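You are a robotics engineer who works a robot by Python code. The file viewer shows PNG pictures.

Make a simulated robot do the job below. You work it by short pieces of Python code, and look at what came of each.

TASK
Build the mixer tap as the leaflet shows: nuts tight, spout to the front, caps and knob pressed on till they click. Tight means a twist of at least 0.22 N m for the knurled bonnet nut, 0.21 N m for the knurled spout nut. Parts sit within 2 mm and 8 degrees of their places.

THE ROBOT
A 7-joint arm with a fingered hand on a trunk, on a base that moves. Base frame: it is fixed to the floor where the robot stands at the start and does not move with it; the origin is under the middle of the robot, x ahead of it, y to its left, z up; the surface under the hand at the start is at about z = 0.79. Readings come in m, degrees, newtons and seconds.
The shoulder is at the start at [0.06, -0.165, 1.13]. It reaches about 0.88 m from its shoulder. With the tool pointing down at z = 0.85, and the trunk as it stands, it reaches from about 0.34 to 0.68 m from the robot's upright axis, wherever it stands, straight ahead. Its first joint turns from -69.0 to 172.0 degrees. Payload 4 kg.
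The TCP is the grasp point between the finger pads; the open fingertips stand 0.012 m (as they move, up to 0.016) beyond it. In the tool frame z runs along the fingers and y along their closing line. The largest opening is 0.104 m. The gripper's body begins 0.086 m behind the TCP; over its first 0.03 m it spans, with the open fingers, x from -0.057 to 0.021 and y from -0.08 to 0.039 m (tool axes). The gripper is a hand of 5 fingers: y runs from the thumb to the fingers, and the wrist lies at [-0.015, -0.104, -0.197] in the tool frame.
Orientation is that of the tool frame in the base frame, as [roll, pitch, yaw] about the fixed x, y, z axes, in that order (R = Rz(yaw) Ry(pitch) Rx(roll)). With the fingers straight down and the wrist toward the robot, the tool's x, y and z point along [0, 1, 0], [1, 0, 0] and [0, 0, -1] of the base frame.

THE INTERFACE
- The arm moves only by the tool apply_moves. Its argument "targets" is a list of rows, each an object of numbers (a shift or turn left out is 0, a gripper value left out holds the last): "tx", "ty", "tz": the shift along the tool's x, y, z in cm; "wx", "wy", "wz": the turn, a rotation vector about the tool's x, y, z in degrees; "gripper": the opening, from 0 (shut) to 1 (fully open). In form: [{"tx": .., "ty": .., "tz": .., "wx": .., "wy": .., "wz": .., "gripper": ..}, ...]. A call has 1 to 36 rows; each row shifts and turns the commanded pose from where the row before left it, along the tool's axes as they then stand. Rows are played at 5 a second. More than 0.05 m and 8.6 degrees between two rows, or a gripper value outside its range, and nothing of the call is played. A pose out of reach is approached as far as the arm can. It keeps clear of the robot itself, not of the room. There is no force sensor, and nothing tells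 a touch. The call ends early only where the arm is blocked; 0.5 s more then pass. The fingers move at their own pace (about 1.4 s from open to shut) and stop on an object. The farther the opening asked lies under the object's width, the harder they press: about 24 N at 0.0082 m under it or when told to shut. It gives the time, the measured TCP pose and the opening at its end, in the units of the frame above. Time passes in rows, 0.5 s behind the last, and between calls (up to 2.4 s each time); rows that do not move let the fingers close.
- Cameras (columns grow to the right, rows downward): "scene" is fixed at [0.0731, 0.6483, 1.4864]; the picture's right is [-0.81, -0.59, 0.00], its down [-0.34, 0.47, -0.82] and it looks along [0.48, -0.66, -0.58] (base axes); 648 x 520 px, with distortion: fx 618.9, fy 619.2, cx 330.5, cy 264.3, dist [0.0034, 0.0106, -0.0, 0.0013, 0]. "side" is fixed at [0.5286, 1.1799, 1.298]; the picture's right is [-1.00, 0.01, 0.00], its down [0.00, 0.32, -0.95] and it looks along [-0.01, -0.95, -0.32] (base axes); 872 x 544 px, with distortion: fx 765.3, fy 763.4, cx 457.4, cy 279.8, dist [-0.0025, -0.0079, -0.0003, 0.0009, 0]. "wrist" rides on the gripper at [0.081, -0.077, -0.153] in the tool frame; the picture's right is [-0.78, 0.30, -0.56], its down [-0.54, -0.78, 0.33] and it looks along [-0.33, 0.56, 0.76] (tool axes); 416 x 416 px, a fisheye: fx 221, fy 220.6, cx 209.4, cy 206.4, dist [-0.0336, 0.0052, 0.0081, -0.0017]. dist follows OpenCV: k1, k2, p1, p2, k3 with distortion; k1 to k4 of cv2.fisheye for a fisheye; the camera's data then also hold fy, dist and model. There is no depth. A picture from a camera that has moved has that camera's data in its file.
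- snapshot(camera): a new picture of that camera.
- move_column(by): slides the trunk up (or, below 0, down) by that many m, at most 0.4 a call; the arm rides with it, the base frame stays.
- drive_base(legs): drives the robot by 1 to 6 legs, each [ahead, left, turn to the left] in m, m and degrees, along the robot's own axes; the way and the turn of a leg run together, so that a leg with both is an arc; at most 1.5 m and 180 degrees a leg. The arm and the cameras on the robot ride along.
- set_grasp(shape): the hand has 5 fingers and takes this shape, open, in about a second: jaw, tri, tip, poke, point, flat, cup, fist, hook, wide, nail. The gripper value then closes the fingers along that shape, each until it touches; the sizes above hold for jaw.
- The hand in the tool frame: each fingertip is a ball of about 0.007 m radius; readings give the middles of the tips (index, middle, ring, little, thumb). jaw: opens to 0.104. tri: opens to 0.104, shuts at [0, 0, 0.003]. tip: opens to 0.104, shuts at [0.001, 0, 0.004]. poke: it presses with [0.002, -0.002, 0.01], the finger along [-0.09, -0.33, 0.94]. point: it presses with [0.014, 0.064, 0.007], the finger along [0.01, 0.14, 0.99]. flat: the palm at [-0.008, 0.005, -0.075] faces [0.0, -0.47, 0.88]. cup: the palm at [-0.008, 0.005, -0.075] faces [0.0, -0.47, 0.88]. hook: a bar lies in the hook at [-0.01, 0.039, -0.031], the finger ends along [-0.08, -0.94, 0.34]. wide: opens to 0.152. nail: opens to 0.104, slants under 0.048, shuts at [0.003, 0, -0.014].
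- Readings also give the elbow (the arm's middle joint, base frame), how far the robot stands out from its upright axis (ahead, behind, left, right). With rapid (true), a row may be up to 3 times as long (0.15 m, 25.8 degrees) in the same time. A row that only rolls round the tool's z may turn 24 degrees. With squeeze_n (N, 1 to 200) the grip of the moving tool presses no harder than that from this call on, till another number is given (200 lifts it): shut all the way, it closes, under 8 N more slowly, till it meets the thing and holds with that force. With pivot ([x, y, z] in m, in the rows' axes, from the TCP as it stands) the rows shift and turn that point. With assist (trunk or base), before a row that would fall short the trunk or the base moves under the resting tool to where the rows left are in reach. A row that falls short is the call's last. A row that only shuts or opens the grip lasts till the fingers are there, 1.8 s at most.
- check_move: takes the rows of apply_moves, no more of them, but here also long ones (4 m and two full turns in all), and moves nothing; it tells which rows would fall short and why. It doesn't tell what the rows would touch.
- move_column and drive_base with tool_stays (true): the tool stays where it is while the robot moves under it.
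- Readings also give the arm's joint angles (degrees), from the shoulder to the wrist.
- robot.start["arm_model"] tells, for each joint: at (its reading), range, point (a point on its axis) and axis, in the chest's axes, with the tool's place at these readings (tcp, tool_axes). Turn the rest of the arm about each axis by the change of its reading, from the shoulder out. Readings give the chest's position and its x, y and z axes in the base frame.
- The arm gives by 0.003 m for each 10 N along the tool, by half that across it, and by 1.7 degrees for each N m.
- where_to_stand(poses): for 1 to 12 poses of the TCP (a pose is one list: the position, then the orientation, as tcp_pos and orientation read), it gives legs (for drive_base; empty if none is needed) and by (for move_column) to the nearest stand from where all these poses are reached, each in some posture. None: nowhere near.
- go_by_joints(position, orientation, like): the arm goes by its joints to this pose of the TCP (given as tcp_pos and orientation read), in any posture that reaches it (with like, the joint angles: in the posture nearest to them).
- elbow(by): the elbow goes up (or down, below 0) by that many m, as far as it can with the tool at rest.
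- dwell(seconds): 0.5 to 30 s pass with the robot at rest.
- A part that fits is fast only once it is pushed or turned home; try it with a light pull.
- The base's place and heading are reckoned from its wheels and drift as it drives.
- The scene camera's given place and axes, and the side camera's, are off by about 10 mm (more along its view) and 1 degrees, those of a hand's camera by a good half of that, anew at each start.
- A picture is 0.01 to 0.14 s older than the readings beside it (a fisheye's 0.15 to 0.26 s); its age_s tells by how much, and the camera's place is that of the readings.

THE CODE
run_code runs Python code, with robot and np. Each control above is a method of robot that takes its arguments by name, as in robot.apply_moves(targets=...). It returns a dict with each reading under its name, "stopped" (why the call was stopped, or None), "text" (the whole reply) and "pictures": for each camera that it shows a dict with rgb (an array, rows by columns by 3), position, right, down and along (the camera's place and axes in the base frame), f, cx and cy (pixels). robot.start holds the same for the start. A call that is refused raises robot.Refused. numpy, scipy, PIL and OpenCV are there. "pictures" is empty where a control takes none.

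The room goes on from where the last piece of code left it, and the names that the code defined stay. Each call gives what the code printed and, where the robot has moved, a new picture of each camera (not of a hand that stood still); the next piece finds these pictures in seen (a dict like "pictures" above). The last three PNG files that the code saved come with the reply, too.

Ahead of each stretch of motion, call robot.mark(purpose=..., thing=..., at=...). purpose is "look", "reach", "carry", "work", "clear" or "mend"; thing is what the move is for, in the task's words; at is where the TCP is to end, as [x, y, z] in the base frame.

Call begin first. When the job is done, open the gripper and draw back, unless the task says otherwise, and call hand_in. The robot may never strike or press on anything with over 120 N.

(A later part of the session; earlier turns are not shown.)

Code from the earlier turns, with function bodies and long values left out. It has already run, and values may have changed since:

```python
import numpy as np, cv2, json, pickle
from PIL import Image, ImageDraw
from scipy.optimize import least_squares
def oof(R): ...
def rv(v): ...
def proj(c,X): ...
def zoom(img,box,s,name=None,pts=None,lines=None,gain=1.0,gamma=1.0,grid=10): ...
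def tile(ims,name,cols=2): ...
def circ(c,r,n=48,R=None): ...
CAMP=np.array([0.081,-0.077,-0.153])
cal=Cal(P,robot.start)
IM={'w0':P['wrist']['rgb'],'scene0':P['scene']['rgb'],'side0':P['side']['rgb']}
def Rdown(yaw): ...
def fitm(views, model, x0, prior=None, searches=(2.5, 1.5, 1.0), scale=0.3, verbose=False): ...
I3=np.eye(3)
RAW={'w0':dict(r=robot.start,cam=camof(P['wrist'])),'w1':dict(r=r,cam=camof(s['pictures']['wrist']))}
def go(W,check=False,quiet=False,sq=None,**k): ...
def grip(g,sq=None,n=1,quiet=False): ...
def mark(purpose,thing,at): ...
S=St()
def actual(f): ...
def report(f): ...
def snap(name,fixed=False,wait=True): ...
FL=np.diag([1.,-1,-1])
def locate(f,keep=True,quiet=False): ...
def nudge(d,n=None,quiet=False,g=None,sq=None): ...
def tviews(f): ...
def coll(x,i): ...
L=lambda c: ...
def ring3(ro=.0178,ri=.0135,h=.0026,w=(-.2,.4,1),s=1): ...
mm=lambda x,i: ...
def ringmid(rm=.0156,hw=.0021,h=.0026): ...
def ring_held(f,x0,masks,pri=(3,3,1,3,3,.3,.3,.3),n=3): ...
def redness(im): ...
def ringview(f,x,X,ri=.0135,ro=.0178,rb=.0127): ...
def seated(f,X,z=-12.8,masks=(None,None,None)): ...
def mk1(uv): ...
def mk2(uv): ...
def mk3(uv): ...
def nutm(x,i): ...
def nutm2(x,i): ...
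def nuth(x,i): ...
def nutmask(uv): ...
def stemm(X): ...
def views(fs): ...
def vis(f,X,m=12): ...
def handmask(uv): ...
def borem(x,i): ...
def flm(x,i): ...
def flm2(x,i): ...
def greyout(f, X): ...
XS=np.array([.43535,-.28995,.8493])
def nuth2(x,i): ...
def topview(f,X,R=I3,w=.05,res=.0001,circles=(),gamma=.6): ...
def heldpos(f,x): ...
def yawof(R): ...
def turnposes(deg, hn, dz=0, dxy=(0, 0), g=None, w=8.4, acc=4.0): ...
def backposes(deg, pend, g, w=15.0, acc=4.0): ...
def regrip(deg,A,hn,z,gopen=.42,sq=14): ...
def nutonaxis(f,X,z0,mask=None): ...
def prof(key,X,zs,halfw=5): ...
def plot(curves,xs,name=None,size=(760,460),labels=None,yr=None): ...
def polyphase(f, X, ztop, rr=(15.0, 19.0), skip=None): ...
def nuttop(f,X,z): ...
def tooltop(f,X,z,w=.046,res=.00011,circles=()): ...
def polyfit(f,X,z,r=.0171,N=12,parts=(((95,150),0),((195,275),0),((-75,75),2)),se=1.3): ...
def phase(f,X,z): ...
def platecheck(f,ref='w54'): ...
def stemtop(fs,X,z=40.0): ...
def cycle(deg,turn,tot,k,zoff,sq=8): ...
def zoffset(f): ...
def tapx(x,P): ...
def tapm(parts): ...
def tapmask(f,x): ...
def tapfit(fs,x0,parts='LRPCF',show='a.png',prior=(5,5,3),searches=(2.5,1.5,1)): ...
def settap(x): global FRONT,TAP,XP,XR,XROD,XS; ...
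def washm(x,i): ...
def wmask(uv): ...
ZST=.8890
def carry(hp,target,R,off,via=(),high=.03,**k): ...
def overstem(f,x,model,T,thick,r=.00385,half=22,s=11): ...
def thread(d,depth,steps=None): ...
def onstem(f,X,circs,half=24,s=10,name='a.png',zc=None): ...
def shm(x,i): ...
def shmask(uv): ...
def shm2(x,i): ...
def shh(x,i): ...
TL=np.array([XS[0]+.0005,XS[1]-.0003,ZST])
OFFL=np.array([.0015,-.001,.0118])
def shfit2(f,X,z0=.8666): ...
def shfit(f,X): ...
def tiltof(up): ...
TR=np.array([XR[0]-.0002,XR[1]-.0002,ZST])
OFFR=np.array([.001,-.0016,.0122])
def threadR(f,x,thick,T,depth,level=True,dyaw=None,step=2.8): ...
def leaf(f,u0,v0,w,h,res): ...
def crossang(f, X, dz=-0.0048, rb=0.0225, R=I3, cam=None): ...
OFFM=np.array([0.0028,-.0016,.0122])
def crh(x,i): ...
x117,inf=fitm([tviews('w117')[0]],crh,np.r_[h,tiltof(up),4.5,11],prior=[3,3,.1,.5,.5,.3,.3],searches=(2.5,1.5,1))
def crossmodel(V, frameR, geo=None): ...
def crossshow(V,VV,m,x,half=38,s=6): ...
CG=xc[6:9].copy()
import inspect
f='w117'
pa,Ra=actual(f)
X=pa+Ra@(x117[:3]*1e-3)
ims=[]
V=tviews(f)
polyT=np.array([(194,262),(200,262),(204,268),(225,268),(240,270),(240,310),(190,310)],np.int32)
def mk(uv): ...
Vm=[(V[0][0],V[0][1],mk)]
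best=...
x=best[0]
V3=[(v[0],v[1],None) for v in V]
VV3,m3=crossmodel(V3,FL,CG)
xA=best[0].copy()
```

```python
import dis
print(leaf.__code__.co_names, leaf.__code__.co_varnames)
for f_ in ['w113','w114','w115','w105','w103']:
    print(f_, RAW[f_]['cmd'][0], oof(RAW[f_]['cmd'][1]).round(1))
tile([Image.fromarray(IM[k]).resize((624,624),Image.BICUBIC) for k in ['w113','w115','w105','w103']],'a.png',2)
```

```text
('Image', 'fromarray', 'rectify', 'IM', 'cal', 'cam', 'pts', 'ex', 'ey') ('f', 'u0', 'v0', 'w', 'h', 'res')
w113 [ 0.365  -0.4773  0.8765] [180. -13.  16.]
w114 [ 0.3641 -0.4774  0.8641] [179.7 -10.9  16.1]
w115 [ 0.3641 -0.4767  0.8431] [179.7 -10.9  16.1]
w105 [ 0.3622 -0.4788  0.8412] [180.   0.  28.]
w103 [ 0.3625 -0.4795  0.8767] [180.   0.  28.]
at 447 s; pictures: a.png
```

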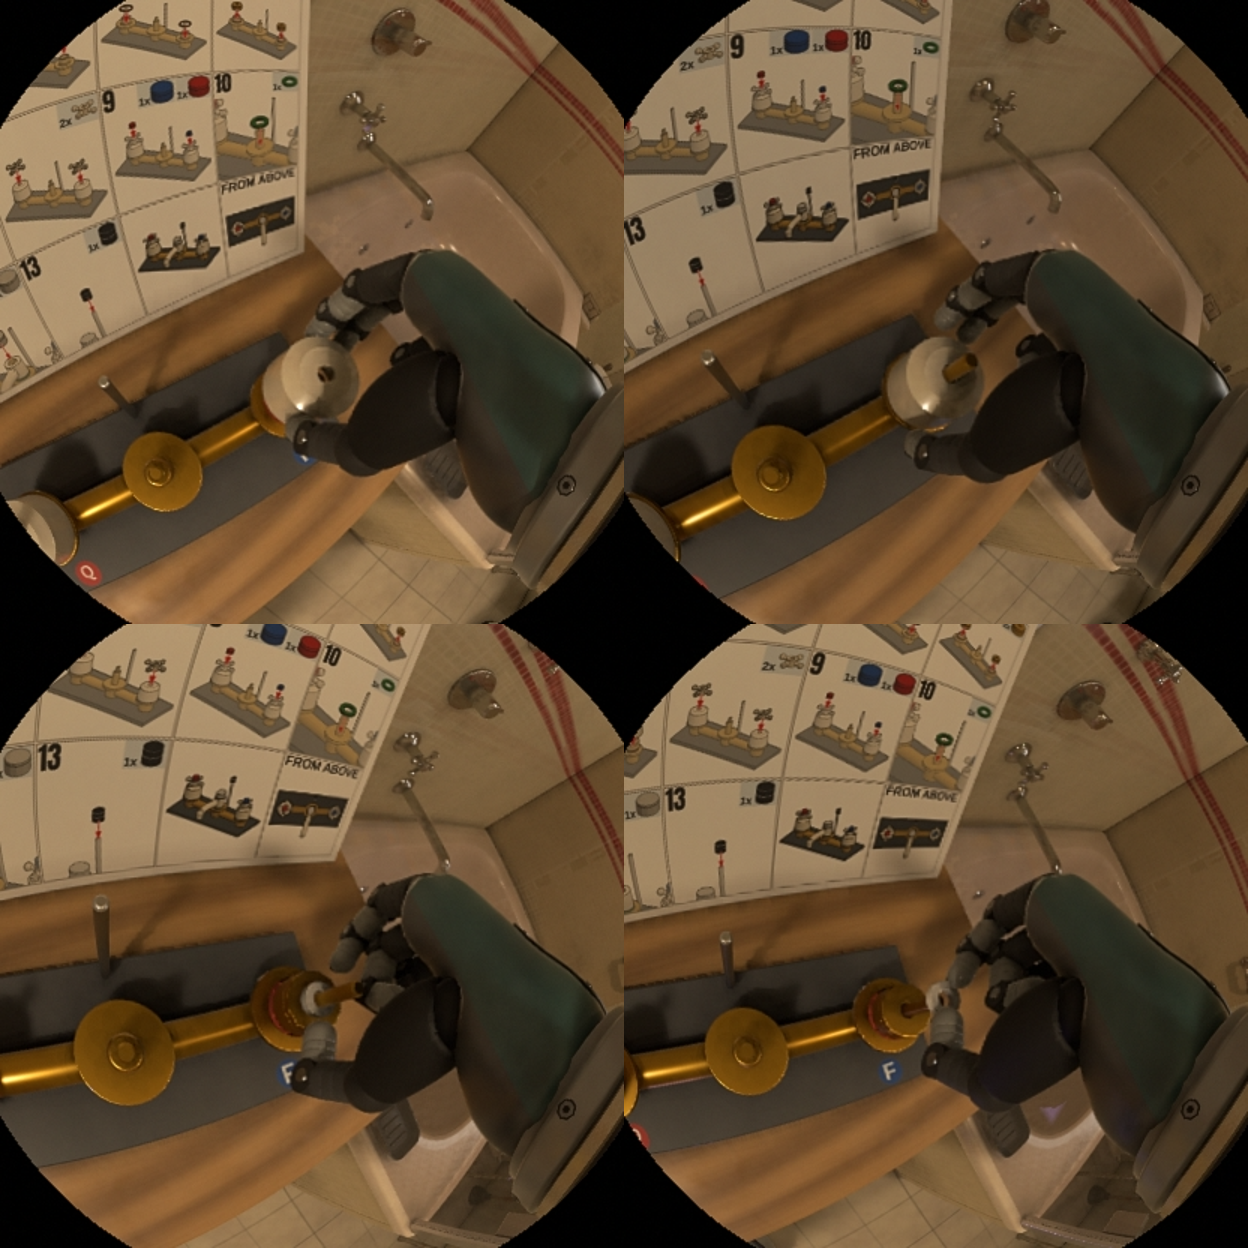

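```python
Rh=rv([xA[3],xA[4],0])@FL
hp=np.array([-1.5,-2.7,-2.8])-Rh[:,2]*15.4; print('hub bottom in tool',hp)
yaw=69.84-xA[5]; Rn=Rdown(yaw)
tgt=np.r_[TL[:2],ZST+.0045]; OFFL=np.array([2,-1.1,11.9])*1e-3
p0=S.p.copy()
W=carry(hp,tgt,Rn,OFFL,via=[(p0+[0,0,.025],),(np.array([.60,.09,.875]),Rdown(72)),(np.array([.47,-.19,.925]),Rdown(36))],high=.025)
print(W[-1]); go(W,check=True)
```

```text
hub bottom in tool [-1.9339 -2.3923 12.5908]
(array([ 0.4365, -0.2904,  0.8942]),)
check: every row is in reach
fingertips at the last pose, as now bent (base frame): [[0.445, -0.304, 0.903], [0.429, -0.293, 0.965], [0.413, -0.296, 0.972], [0.402, -0.301, 0.977], [0.431, -0.276, 0.904]]
at 447 s; pictures: scene, wrist, side
```

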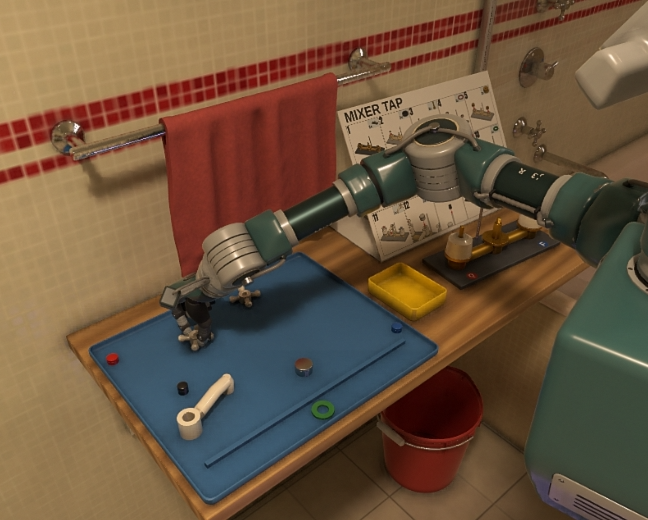

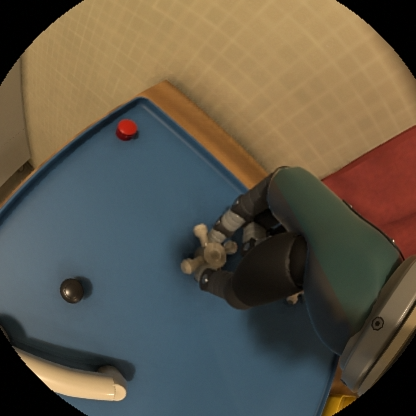

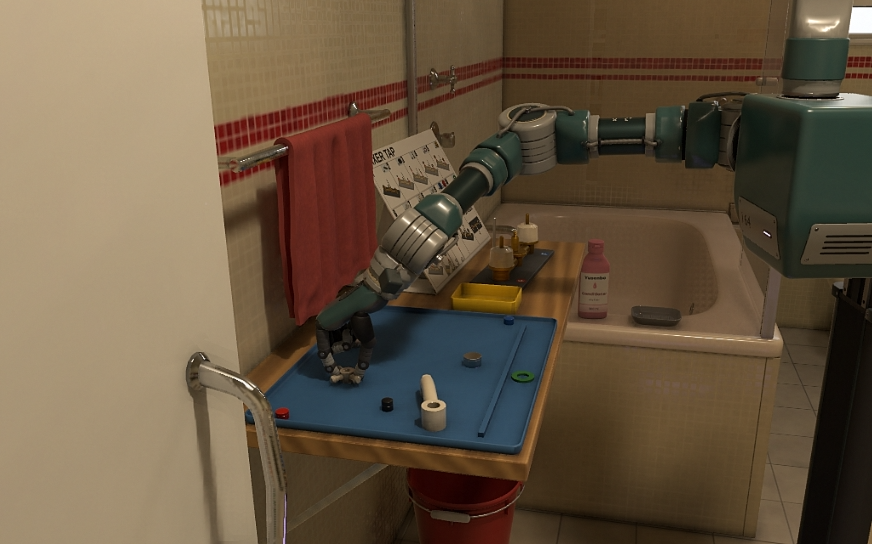

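```python
mark('carry','cross handle',W[-1][0]+OFFL)
go(W)
snap('w118',True); locate('w118'); report('w118')
def fitcross(f,x0,mask=mk,prior=[2,2,1.5,4,4,10],show='b.png'):
    V=tviews(f); VV,m=crossmodel([(V[0][0],V[0][1],mask)],FL,CG)
    x,inf=fitm(VV,m,list(x0),prior=prior,searches=(2.5,1.8,1.2)); print('cross',x.round(2),inf['sd'].round(2),round(inf['rms'],2),inf['per'])
    V3=[(v[0],v[1],None) for v in V]; VV3,m3=crossmodel(V3,FL,CG)
    if show: tile(crossshow(V3,VV3,m3,x),show,3)
    return x
x118=fitcross('w118',xA)
```

```text
21 rows t 452.1 tcp [0.4396, -0.2912, 0.906] [179.8, -0.1, 23.4] err [ 3.1 -0.8 11.8] [-0.1 -0.2 -0.2] w 0.0165 q [102.1, 89.7, -107.2, 119.6, -129.5, 90.2, -82.1] chest 1.1334 stop None turn [280.0, -60.0] []
w118 cam-derived minus cmd [ 4.08 -1.69 12.55] [ 0.12 -0.19 -0.04]  reading minus cmd [ 3.43 -1.22 12.21] [-0.1  -0.26 -0.19]
w118 marks 116 rms 0.048 dp [ 0.15 -0.18  0.45 -0.08  0.1  -0.08]
w118 act [ 0.4404 -0.292   0.907 ] | act-cam [-0.2  0.1  0.3] [-0.08  0.1  -0.08] | act-read [ 0.5 -0.4  0.6] [0.14 0.17 0.07] | act-cmd [ 3.9 -1.6 12.8] [ 0.04 -0.1  -0.12]
cross [-0.23 -3.69 -4.27  6.38 -5.8  42.64] [0.42 0.38 0.93 0.72 0.82 0.32] 0.5 [(0, 0, 28, 0.01), (2, 0, 19, 0.27), (3, 0, 27, 0.14), (4, 0, 17, -0.03), (4, 1, 42, -0.44)]
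at 453 s; pictures: scene, wrist, side, b.png
```

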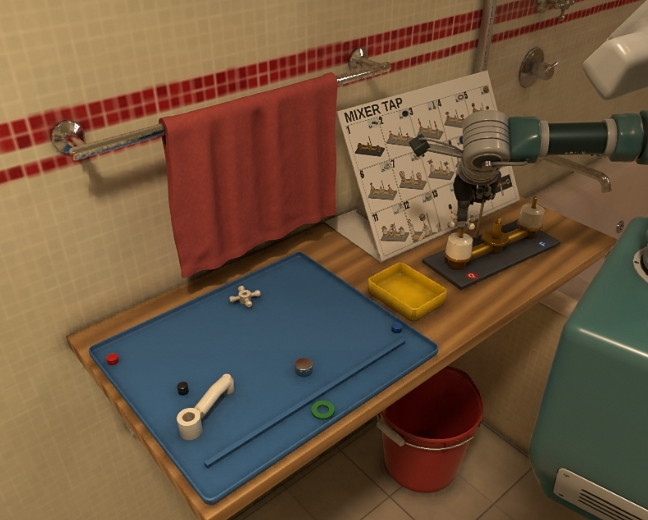

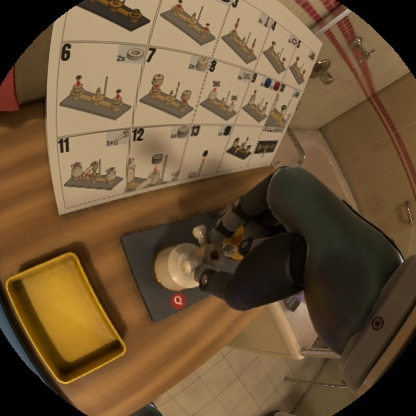

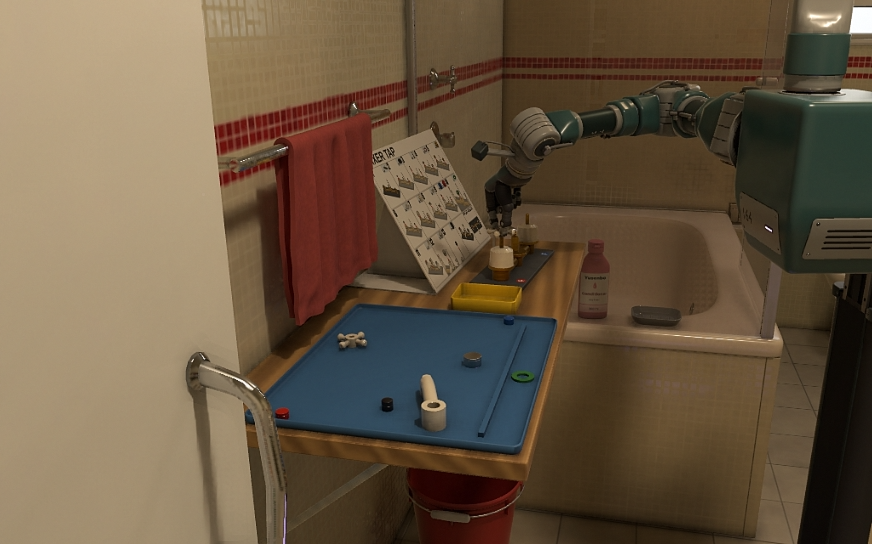

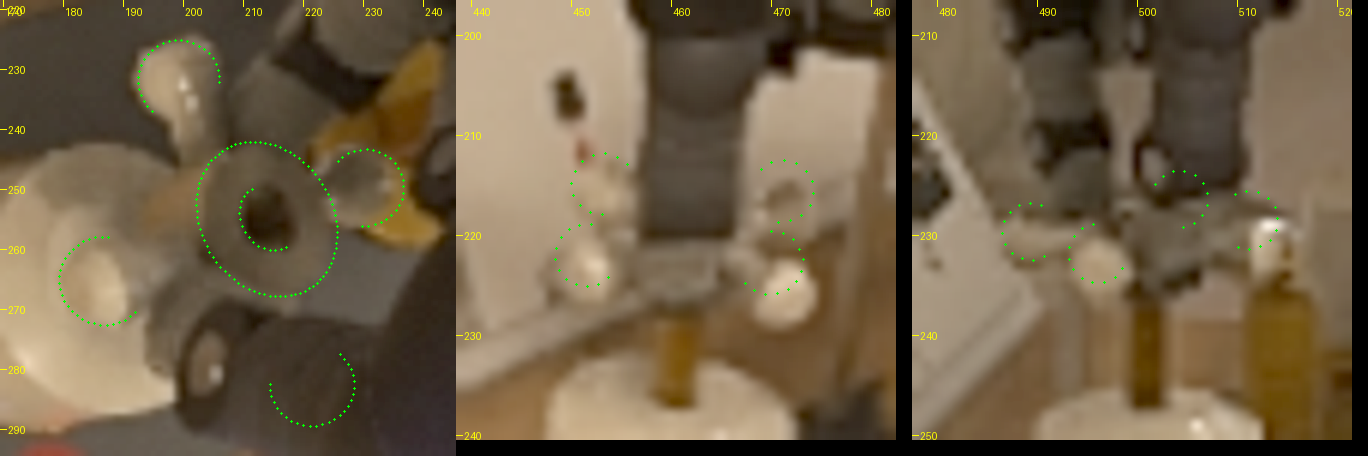

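```python
f='w118'
a=zoom(IM[f],(170,212,250,292),10,gamma=.6); b=zoom(IM['scene'+f],(441,202,481,242),20,gamma=.7); c=zoom(IM['side'+f],(481,212,521,252),20,gamma=.7)
a2=zoom(IM['w117'],(170,212,250,292),10,gamma=.6)
tile([a,a2,b,c],'a.png',2)
print(RAW[f]['r']['fingertips'])
```

```text
[[0.0005, 0.0129, 0.0046], [-0.0086, -0.0032, -0.0538], [-0.0254, -0.0058, -0.0621], [-0.0371, -0.0067, -0.0662], [-0.0003, -0.0189, 0.0025]]
at 453 s; pictures: a.png
```

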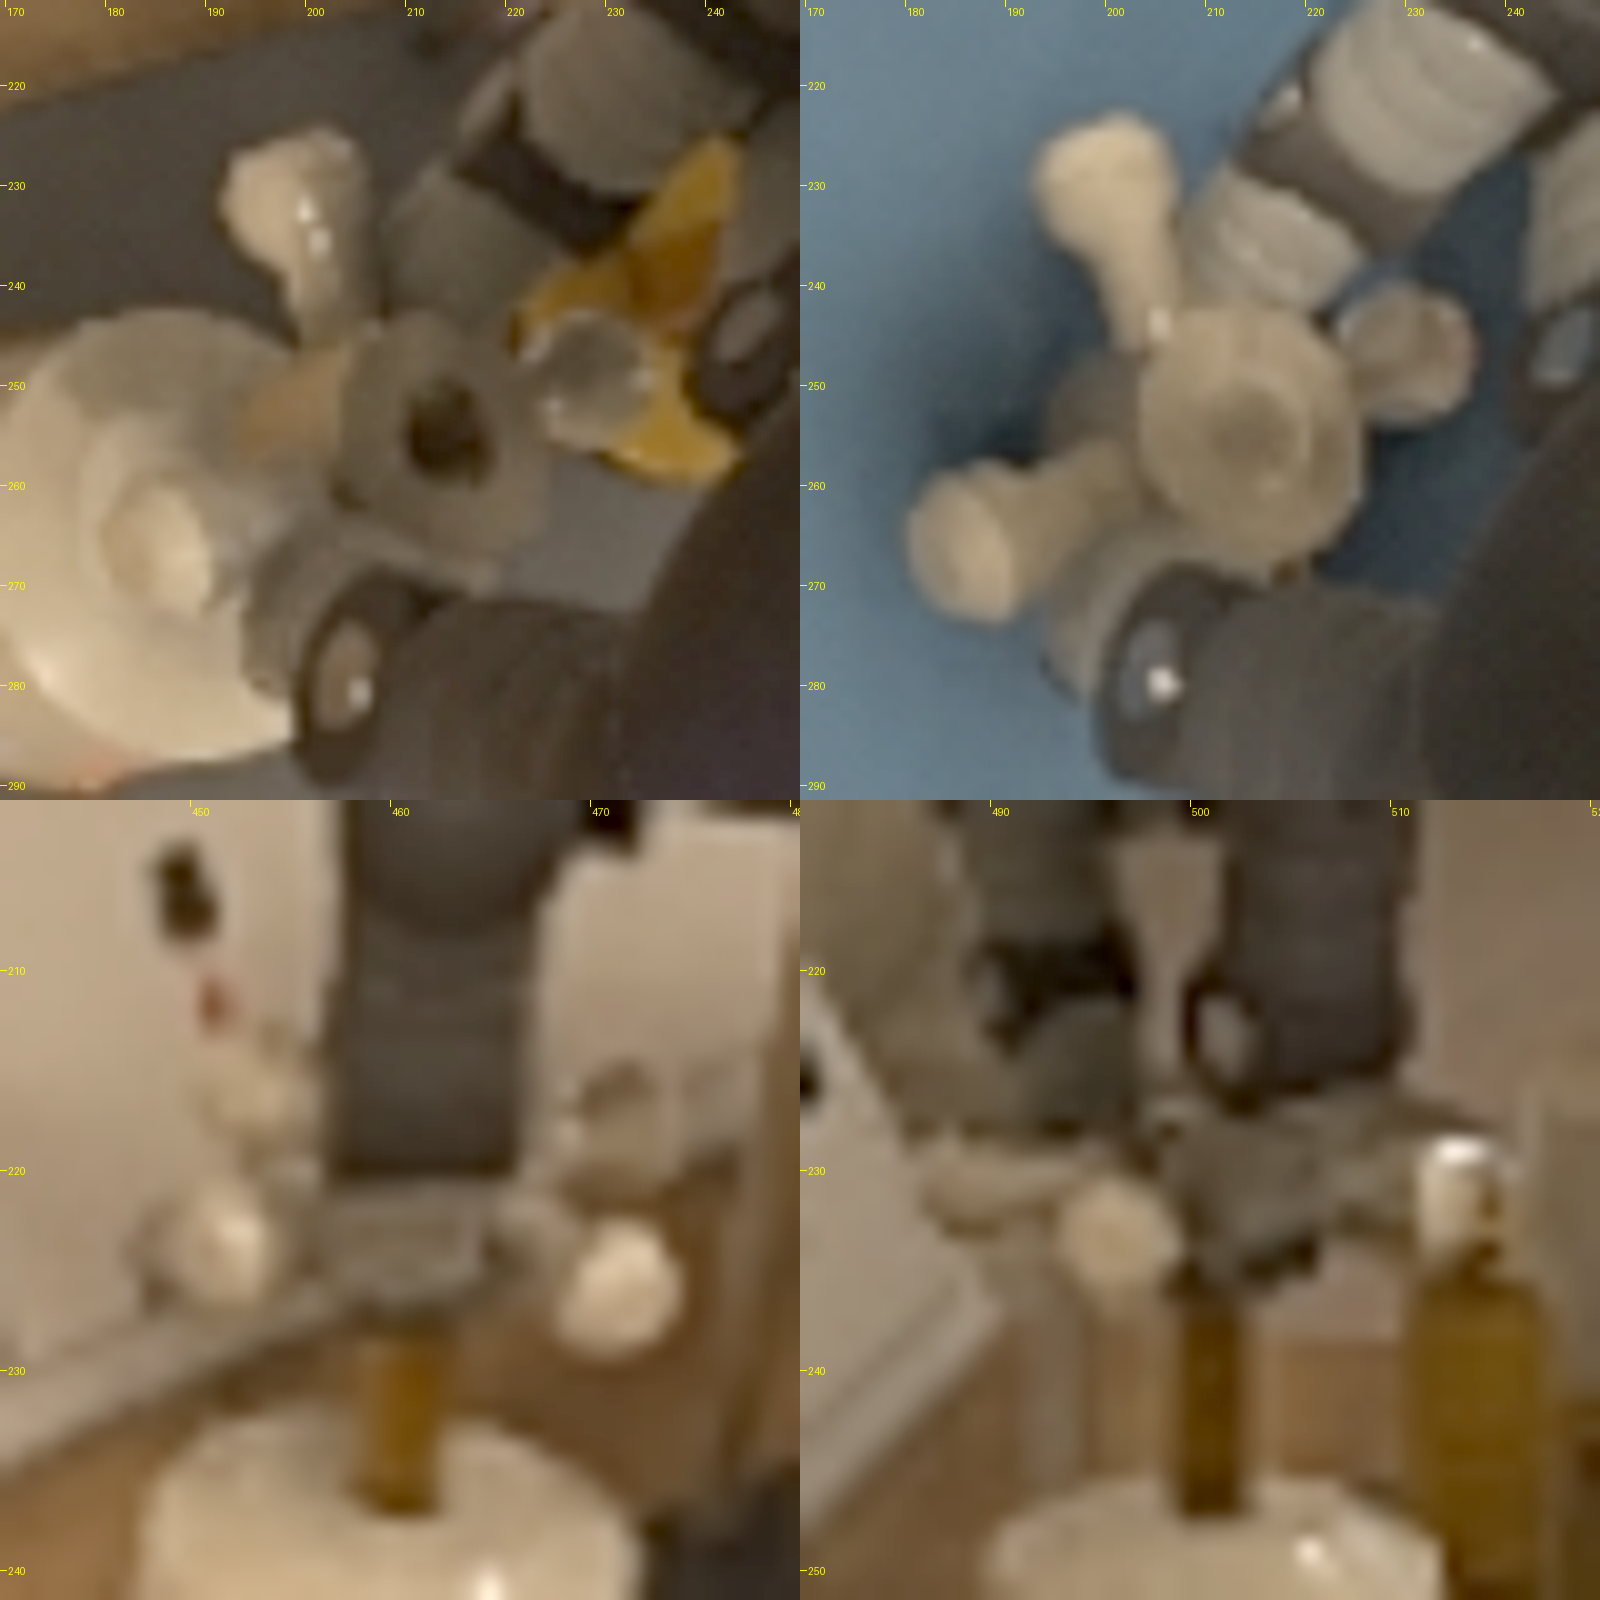

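```python
def ballfit(f,x0,obs,hole=None,sgfix=.5):
    V=tviews(f)
    def balls(x):
        R=rv([x[3],x[4],0])@FL@rv([0,0,x[5]]); c=np.array(x[:3])*1e-3
        return np.array([c+(R@rv([0,0,90*k]))[:,0]*CG[1]*1e-3+R[:,2]*CG[2]*1e-3 for k in range(4)])
    B0=balls(x0); O=[]
    for j,uv,sg in obs:
        k=np.linalg.norm(proj(V[j][1],B0)-uv,axis=1).argmin(); O.append((j,k,np.array(uv),sg))
    def res(x):
        B=balls(x); r=[]
        for j,k,uv,sg in O:
            o=np.zeros(2) if j==0 else x[6+2*(j-1):8+2*(j-1)]
            r.append((proj(V[j][1],B[k])+o-uv)/sg)
        if hole is not None: r.append((proj(V[0][1],np.array(x[:3])*1e-3)-hole[0])/hole[1])
        r.append(x[6:]/sgfix); r.append((x[:3]-x0[:3])/3)
        return np.concatenate(r)
    o=least_squares(res,np.r_[x0[:6],0,0,0,0]); sd=np.sqrt(np.diag(np.linalg.inv(o.jac.T@o.jac)))
    print('x',o.x.round(2),'sd',sd[:6].round(2),'res',o.fun.round(1),[(j,k) for j,k,_,_ in O]); return o.x[:6]
print(proj(tviews('w117')[0][1],xA[:3]*1e-3))
xb=ballfit('w118',xA,[(0,(199.0,231.5),.3),(0,(228.3,249.7),.4),(0,(186.3,265.3),.5),(1,(451.5,223.8),.3),(1,(471.3,225.8),.3),(1,(471.5,217.5),.6),(1,(453.2,216.2),.7),(2,(496.2,233.2),.3),(2,(489,230.2),.6),(2,(513.3,231),.7)],hole=((213.6,254.8),.4))
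V=tviews(f); V3=[(v[0],v[1],None) for v in V]; VV3,m3=crossmodel(V3,FL,CG); tile(crossshow(V3,VV3,m3,xb),'a.png',3)
```

```text
[214.8866 254.8839]
x [-1.53 -2.59 -0.52  3.83 -1.84 43.5   0.19  0.46  0.1  -0.1 ] sd [0.41 0.43 0.75 0.9  0.88 0.54] res [ 0.2  0.2  0.2 -0.6  0.4 -0.3  2.4 -0.  -2.7 -0.6 -0.2  0.4  0.5 -0.3  0.7  0.   0.7  0.2 -2.6 -0.  -0.7  0.8  0.4  0.9  0.2 -0.2 -0.1  0.1  0.9] [(0, np.int64(3)), (0, np.int64(2)), (0, np.int64(0)), (1, np.int64(0)), (1, np.int64(1)), (1, np.int64(2)), (1, np.int64(3)), (2, np.int64(0)), (2, np.int64(3)), (2, np.int64(1))]
at 453 s; pictures: a.png
```

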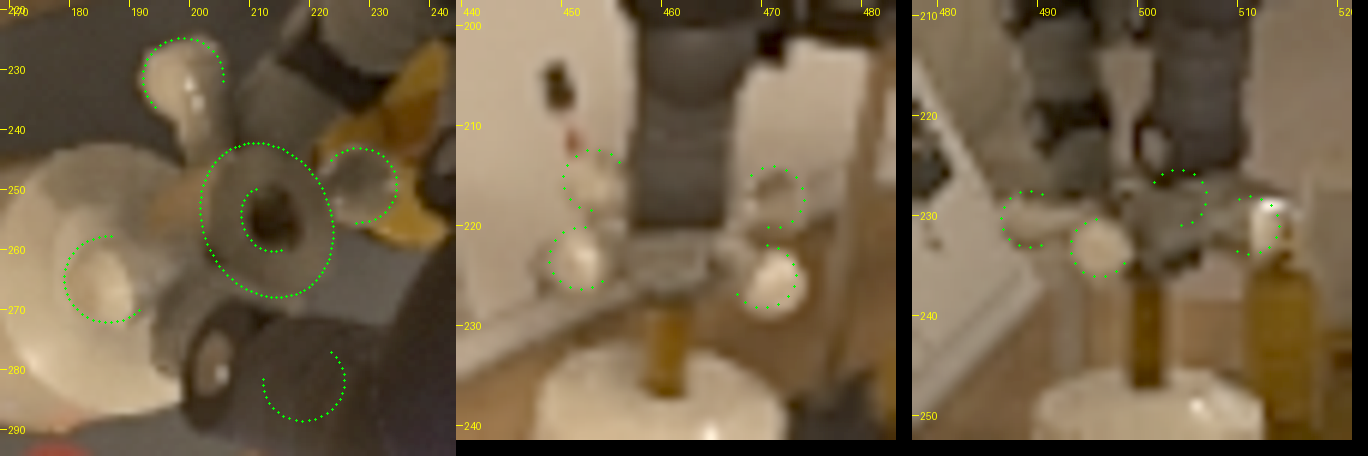

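```python
def crossworld(f,x):
    pa,Ra=actual(f); R=Ra@rv([x[3],x[4],0])@FL@rv([0,0,x[5]]); c=pa+Ra@(np.array(x[:3])*1e-3); return c,R
c_,R_=crossworld(f,xb); B=c_-R_[:,2]*.0154
print('top',c_,'bottom',B,'axis',R_[:,2],'az',np.degrees(np.arctan2(R_[1,0],R_[0,0]))%90,'B-TL',(B-TL)*1e3)
ims=[]
for k,(im,c) in enumerate(views([f,'scene'+f,'side'+f])):
    L=[np.concatenate([proj(c,circ(np.r_[TL[:2],z],.0039,24)) for z in (.8668,.878,.889)]),proj(c,circ(B,.0045,24,R_)),proj(c,circ(np.r_[XS[:2],.8668],.0205,60)),
       np.array([proj(c,c_+(R_@rv([0,0,90*j]))[:,0]*CG[1]*1e-3+R_[:,2]*CG[2]*1e-3) for j in range(4)])]
    u=np.round(proj(c,TL)); h=36 if k==0 else 18
    ims.append(zoom(im,(u[0]-h,u[1]-h,u[0]+h,u[1]+h),int(540/2/h),gamma=.65,lines=L))
tile(ims,'a.png',3)
```

```text
top [ 0.4379 -0.2902  0.9075] bottom [ 0.4371 -0.2895  0.8922] axis [ 0.0543 -0.0493  0.9973] az 66.92357308339713 B-TL [1.3716 0.5789 3.1718]
at 453 s; pictures: a.png
```

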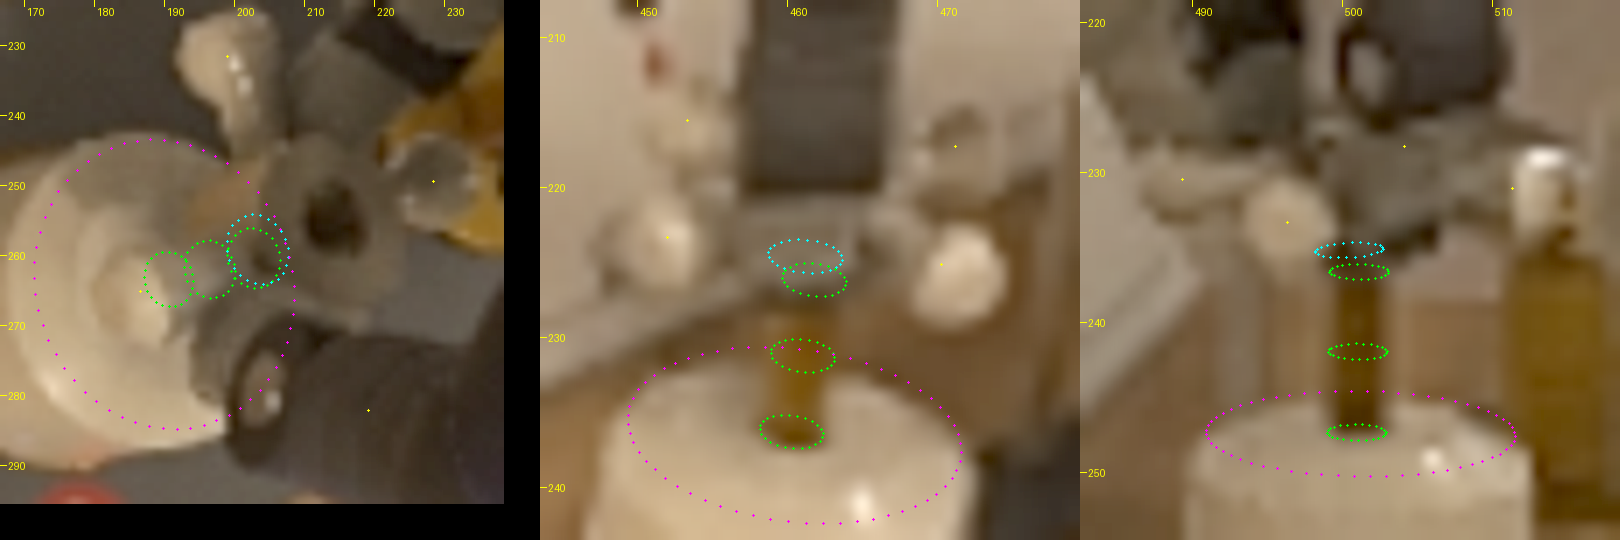

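```python
xu=xb.copy(); xu[0]-=.2; xu[2]-=.5
mark('carry','cross handle',[TL[0]+.002,TL[1]-.002,.897])
threadR(f,xu,.0154,TL,9.5,True,69.84-66.9)
snap('w119',True); locate('w119'); report('w119')
f='w119'
a=zoom(IM[f],(170,212,250,292),8,gamma=.6); b=zoom(IM['scene'+f],(441,205,481,245),16,gamma=.7); c=zoom(IM['side'+f],(481,215,521,255),16,gamma=.7)
tile([a,b,c],'a.png',3)
```

```text
shift [-1.8888  0.3548  0.2696] turn [-2.7461 -3.1845  2.9387]
5 rows t 454.0 tcp [0.4367, -0.2919, 0.8983] [176.2, -1.6, 26.6] err [ 2.1 -1.9 13.3] [-0.   0.1  0. ] w 0.0165 q [100.6, 91.9, -107.9, 122.9, -135.3, 87.4, -81.6] chest 1.1279 stop None turn [280.0, -60.0] []
w119 cam-derived minus cmd [ 2.94 -1.96 12.63] [0.09 0.21 0.  ]  reading minus cmd [ 2.12 -1.97 13.44] [-0.02  0.12  0.02]
w119 marks 111 rms 0.045 dp [ 0.29  0.23 -0.3  -0.01  0.03 -0.05]
w119 act [ 0.4374 -0.2918  0.8977] | act-cam [-0.1  0.2  0.1] [-0.01  0.03 -0.05] | act-read [ 0.7  0.2 -0.7] [ 0.1   0.12 -0.07] | act-cmd [ 2.8 -1.7 12.7] [ 0.08  0.24 -0.05]
at 454 s; pictures: scene, wrist, side, a.png
```

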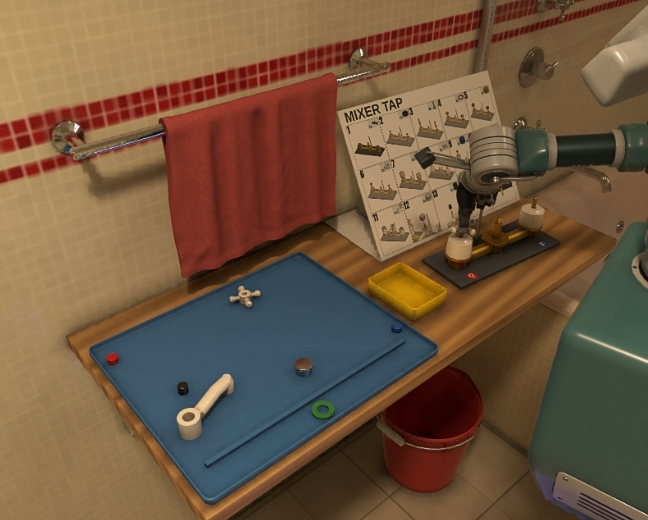

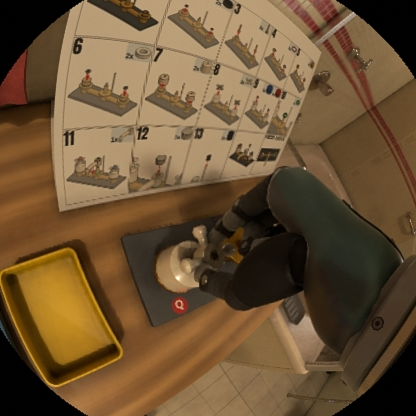

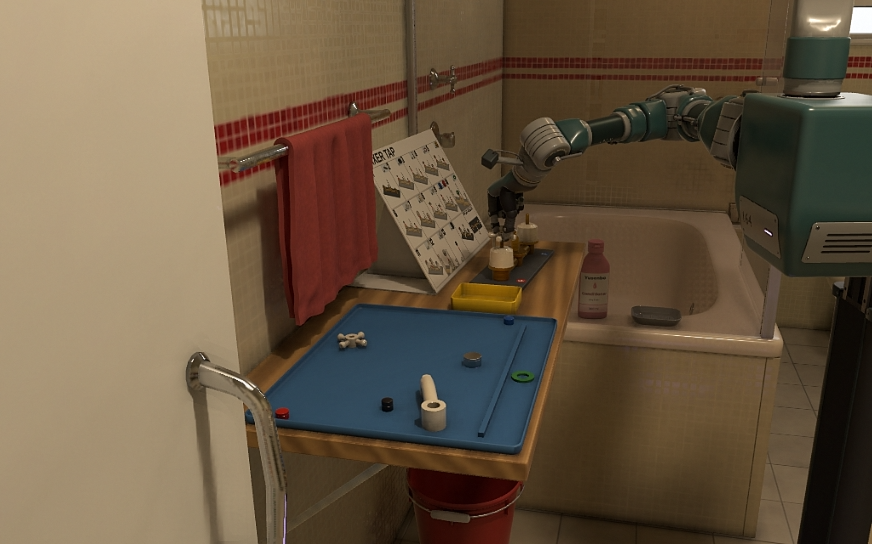

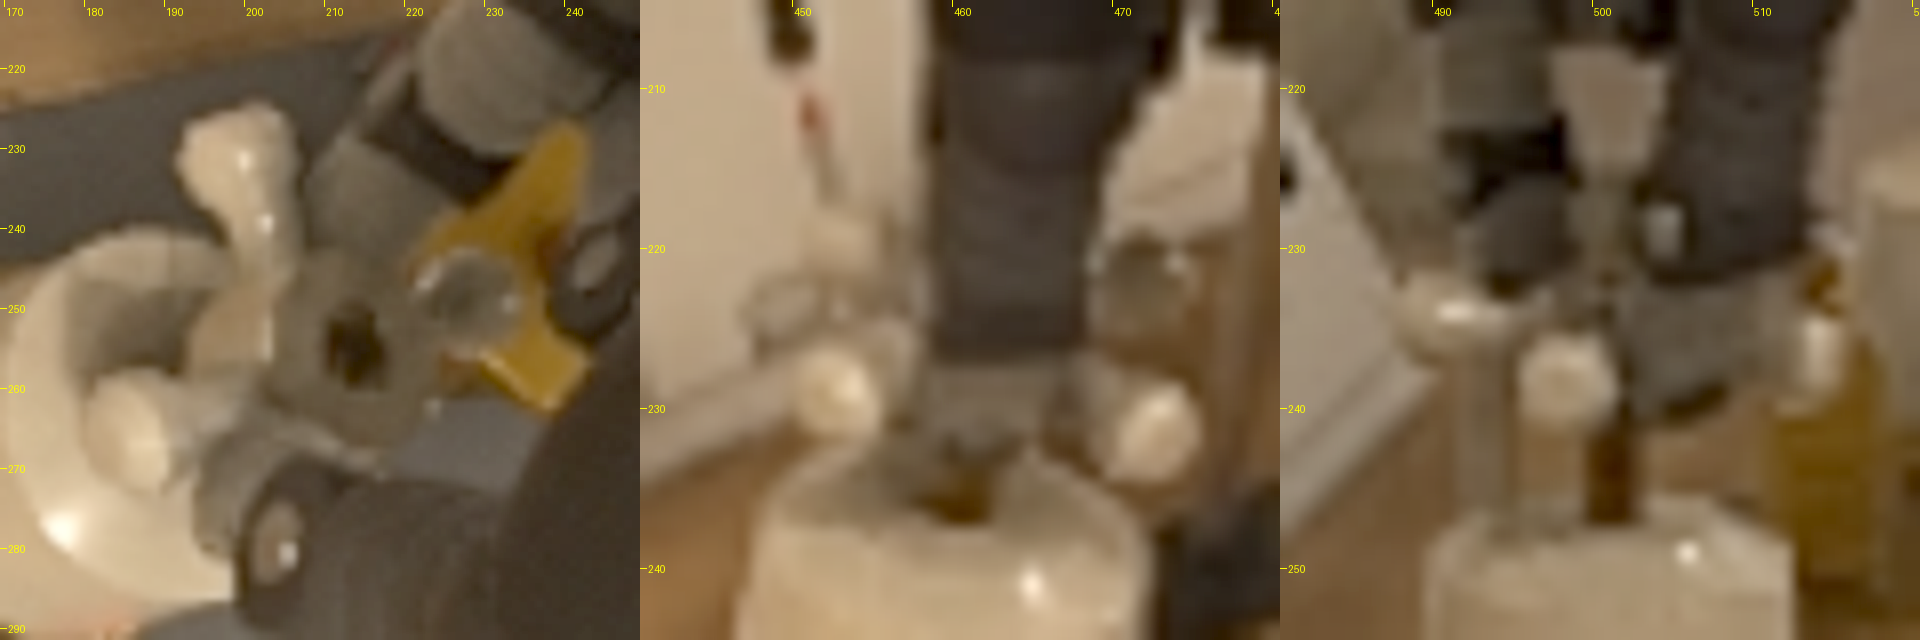

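```python
mark('carry','cross handle',[.4374,-.2918,.882])
nudge([-.1,.1,-15.6],4)
snap('w120',True); locate('w120'); report('w120')
f='w120'
a=zoom(IM[f],(170,212,250,292),8,gamma=.6); b=zoom(IM['scene'+f],(441,212,481,252),16,gamma=.7); c=zoom(IM['side'+f],(481,222,521,262),16,gamma=.7)
tile([a,b,c],'a.png',3)
```

```text
4 rows t 455.7 tcp [0.4377, -0.291, 0.8832] [176.1, -1.7, 26.6] err [ 3.2 -1.1 13.8] [-0.1 -0.   0. ] w 0.0174 q [98.7, 91.6, -109.0, 122.6, -136.9, 85.6, -79.7] chest 1.128 stop None turn [280.0, -60.0] []
w120 cam-derived minus cmd [ 2.23 -2.62 14.4 ] [0.08 0.11 0.07]  reading minus cmd [ 2.92 -1.47 13.44] [-0.11  0.08  0.01]
w120 marks 113 rms 0.049 dp [ 0.16  0.31 -0.48 -0.04  0.02 -0.09]
w120 act [ 0.4372 -0.2917  0.8828] | act-cam [ 0.5  0.9 -1. ] [-0.04  0.02 -0.09] | act-read [-0.2 -0.3 -0. ] [ 0.16  0.05 -0.04] | act-cmd [ 2.7 -1.7 13.4] [ 0.05  0.13 -0.02]
at 456 s; pictures: scene, wrist, side, a.png
```

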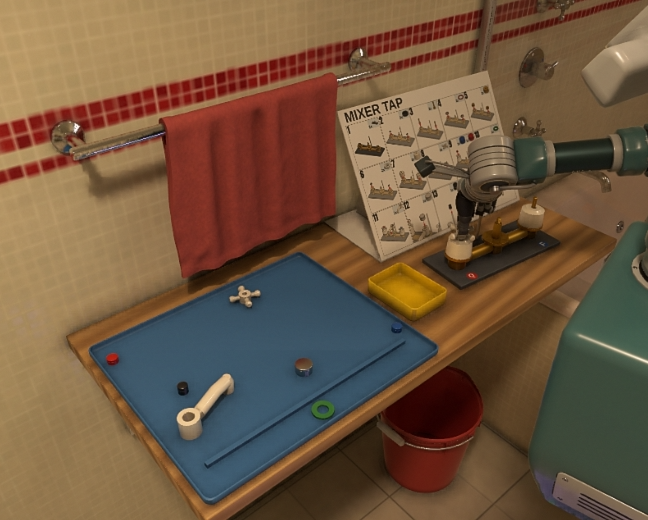

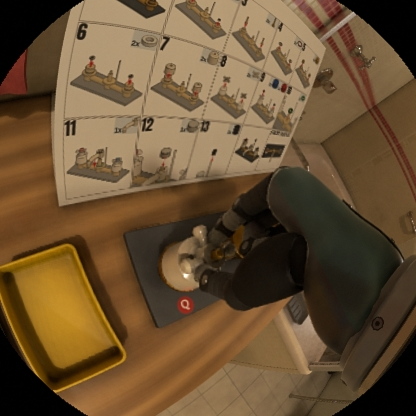

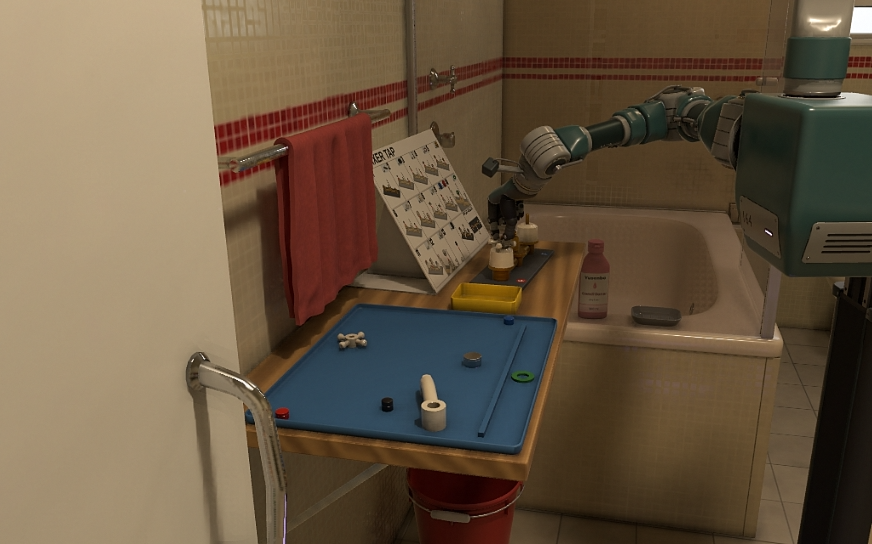

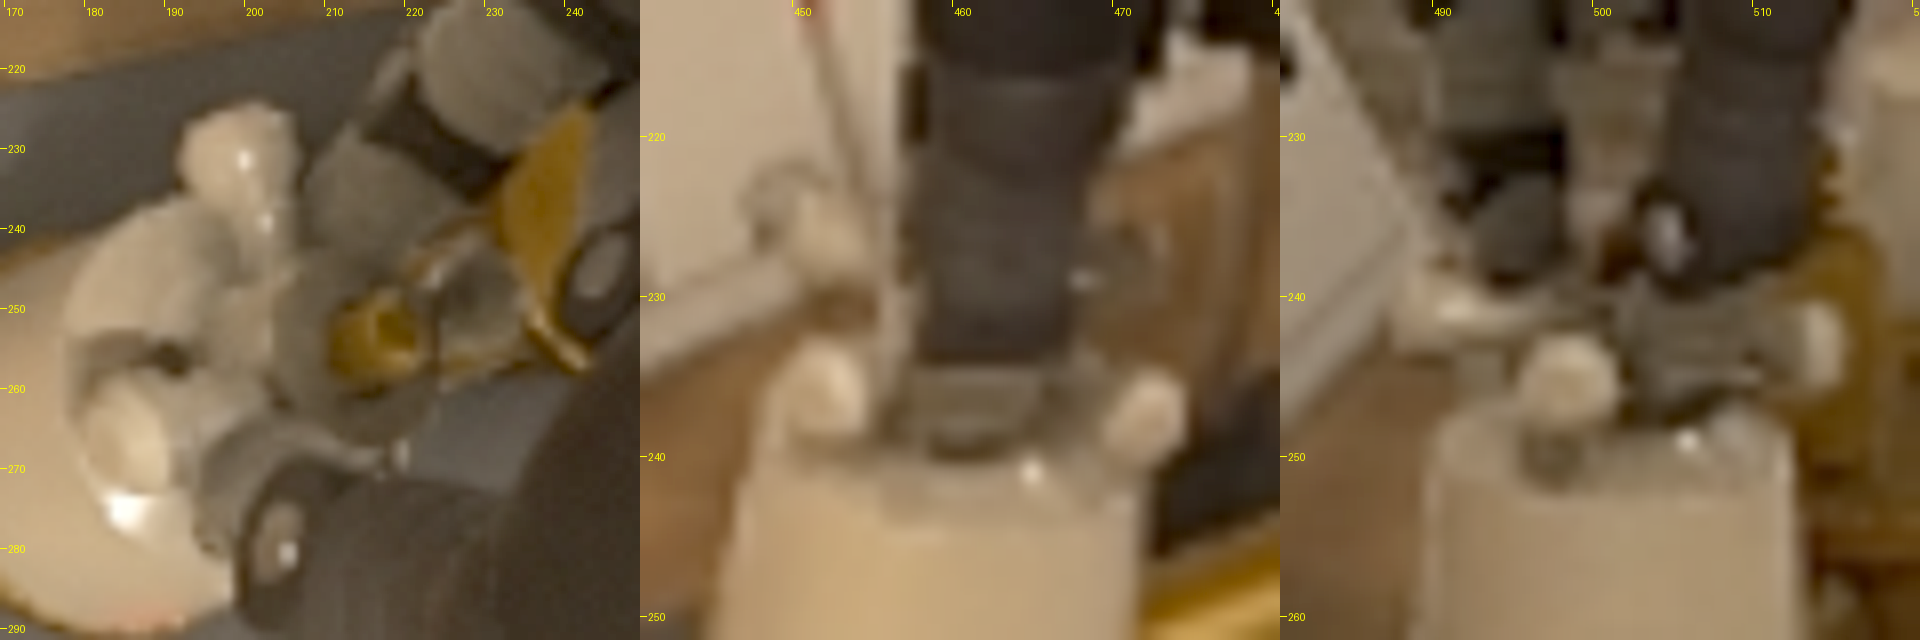

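```python
XB=cal.pts['crossB'].copy(); print(XB, cal.pts.get('shroudB'))
RB=Rdown(13.2)@rv([0,17,0]); print(oof(RB))
GT=np.array([.9,-.5,3.2])
pB=XB-[0,0,.0055]-RB@GT*1e-3; print('TCP',pB,'cam',pB+RB@CAMP,'wrist',pB+RB@np.array([-.015,-.104,-.197]))
for q in [(.021,.039,-.086),(.021,-.08,-.086),(.021,.039,-.116),(.024,.065,0),(.024,.065,-.06)]: print(q,pB+RB@np.array(q))
for k in ['w106','w107','w108','w109','w110','w111','w112','w113']:
    pa,Ra=actual(k); print(k,pa,oof(Ra).round(1),'cam',pa+Ra@CAMP,RAW[k]['cmd'][2])
```

```text
[0.6983 0.0257 0.8093] [ 0.6657 -0.0549  0.8293]
[180.  -17.   13.2]
TCP [0.6966 0.0248 0.8066] cam [0.7109 0.1073 0.9766] wrist [0.6028 0.1097 0.9906]
(0.021, 0.039, -0.086) [ 0.7006 -0.0143  0.895 ]
(0.021, -0.08, -0.086) [0.6734 0.1016 0.895 ]
(0.021, 0.039, -0.116) [ 0.6921 -0.0163  0.9237]
(0.024, 0.065, 0) [ 0.7338 -0.0332  0.8137]
(0.024, 0.065, -0.06) [ 0.7167 -0.0372  0.871 ]
w106 [0.5823 0.1145 0.8632] [179.9  -0.4  42. ] cam [0.5901 0.2255 1.0166] 1.0
w107 [0.5817 0.1179 0.8176] [180.   -0.1  41.8] cam [0.5905 0.2292 0.9707] 0
w108 [ 0.4378 -0.2911  0.8874] [-179.9    0.2   41.9] cam [ 0.4474 -0.1795  1.0402] 0.0
w109 [ 0.4362 -0.2921  0.8762] [-179.9    0.2   41.9] cam [ 0.4457 -0.1805  1.029 ] 0.0
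w110 [ 0.4361 -0.2909  0.8551] [-179.9    0.2   41.9] cam [ 0.4456 -0.1793  1.0079] 0.57
w111 [ 0.6653 -0.0572  0.8589] [-179.8  -13.    16. ] cam [0.687  0.0285 1.0265] 0.57
w112 [ 0.6657 -0.0558  0.8186] [-179.9  -13.    15.9] cam [0.6875 0.03   0.9861] 0
w113 [ 0.3663 -0.479   0.8898] [-179.8  -13.    16. ] cam [ 0.388  -0.3932  1.0573] 0.0
at 456 s; pictures: none, as the robot has not moved
```

```python
mark('clear','cross handle',[.4372,-.2917,.913])
grip(.33,sq=7,n=1)
nudge([0,0,30],3)
snap('w121',True); locate('w121'); report('w121')
f='w121'
def fitcrossW(fs,X0,az0,masks=None,show='a.png',prior=[2,2,1.5,3,3,10]):
    V=[(im,c,(masks or {}).get(k)) for k,(im,c) in zip(fs,views(fs))]; VV,m=crossmodel(V,I3,CG)
    x,inf=fitm(VV,m,list(np.array(X0)*1e3)+[0,0,az0],prior=prior,searches=(2.5,1.8,1.2)); print('cross',x.round(2),inf['sd'].round(2),round(inf['rms'],2))
    if show: tile(crossshow(V,VV,m,x),show,3)
    return x
xw=fitcrossW([f,'scene'+f,'side'+f],np.r_[TL[:2],.8822],69.8)
```

```text
1 rows t 457.7 tcp [0.436, -0.2917, 0.8816] [176.2, -1.6, 26.6] err [ 1.5 -1.8 12.2] [-0.   0.1  0. ] w 0.0348 q [98.6, 91.6, -109.1, 122.6, -137.0, 85.5, -79.7] chest 1.1279 stop None turn [280.0, -60.0] []
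3 rows t 458.7 tcp [0.4376, -0.2913, 0.9116] [176.2, -1.6, 26.6] err [ 3.1 -1.4 12.2] [-0.   0.1  0. ] w 0.0349 q [100.7, 92.2, -105.2, 123.2, -133.8, 89.1, -83.2] chest 1.1279 stop None turn [280.0, -60.0] []
w121 cam-derived minus cmd [ 2.25 -2.62 11.67] [ 0.07  0.19 -0.02]  reading minus cmd [ 3.32 -1.47 11.94] [-0.02  0.12  0.02]
w121 marks 117 rms 0.051 dp [ 0.    0.22  0.49  0.01  0.02 -0.04]
w121 act [ 0.4373 -0.2918  0.9117] | act-cam [0.5 0.8 0.6] [ 0.01  0.02 -0.04] | act-read [-0.5 -0.4  0.4] [ 0.1   0.08 -0.08] | act-cmd [ 2.8 -1.8 12.3] [ 0.08  0.21 -0.06]
cross [ 434.65 -289.68  884.19   -0.76    0.41   71.48] [0.13 0.2  0.26 0.51 0.71 0.34] 0.46
at 459 s; pictures: scene, wrist, side, a.png
```

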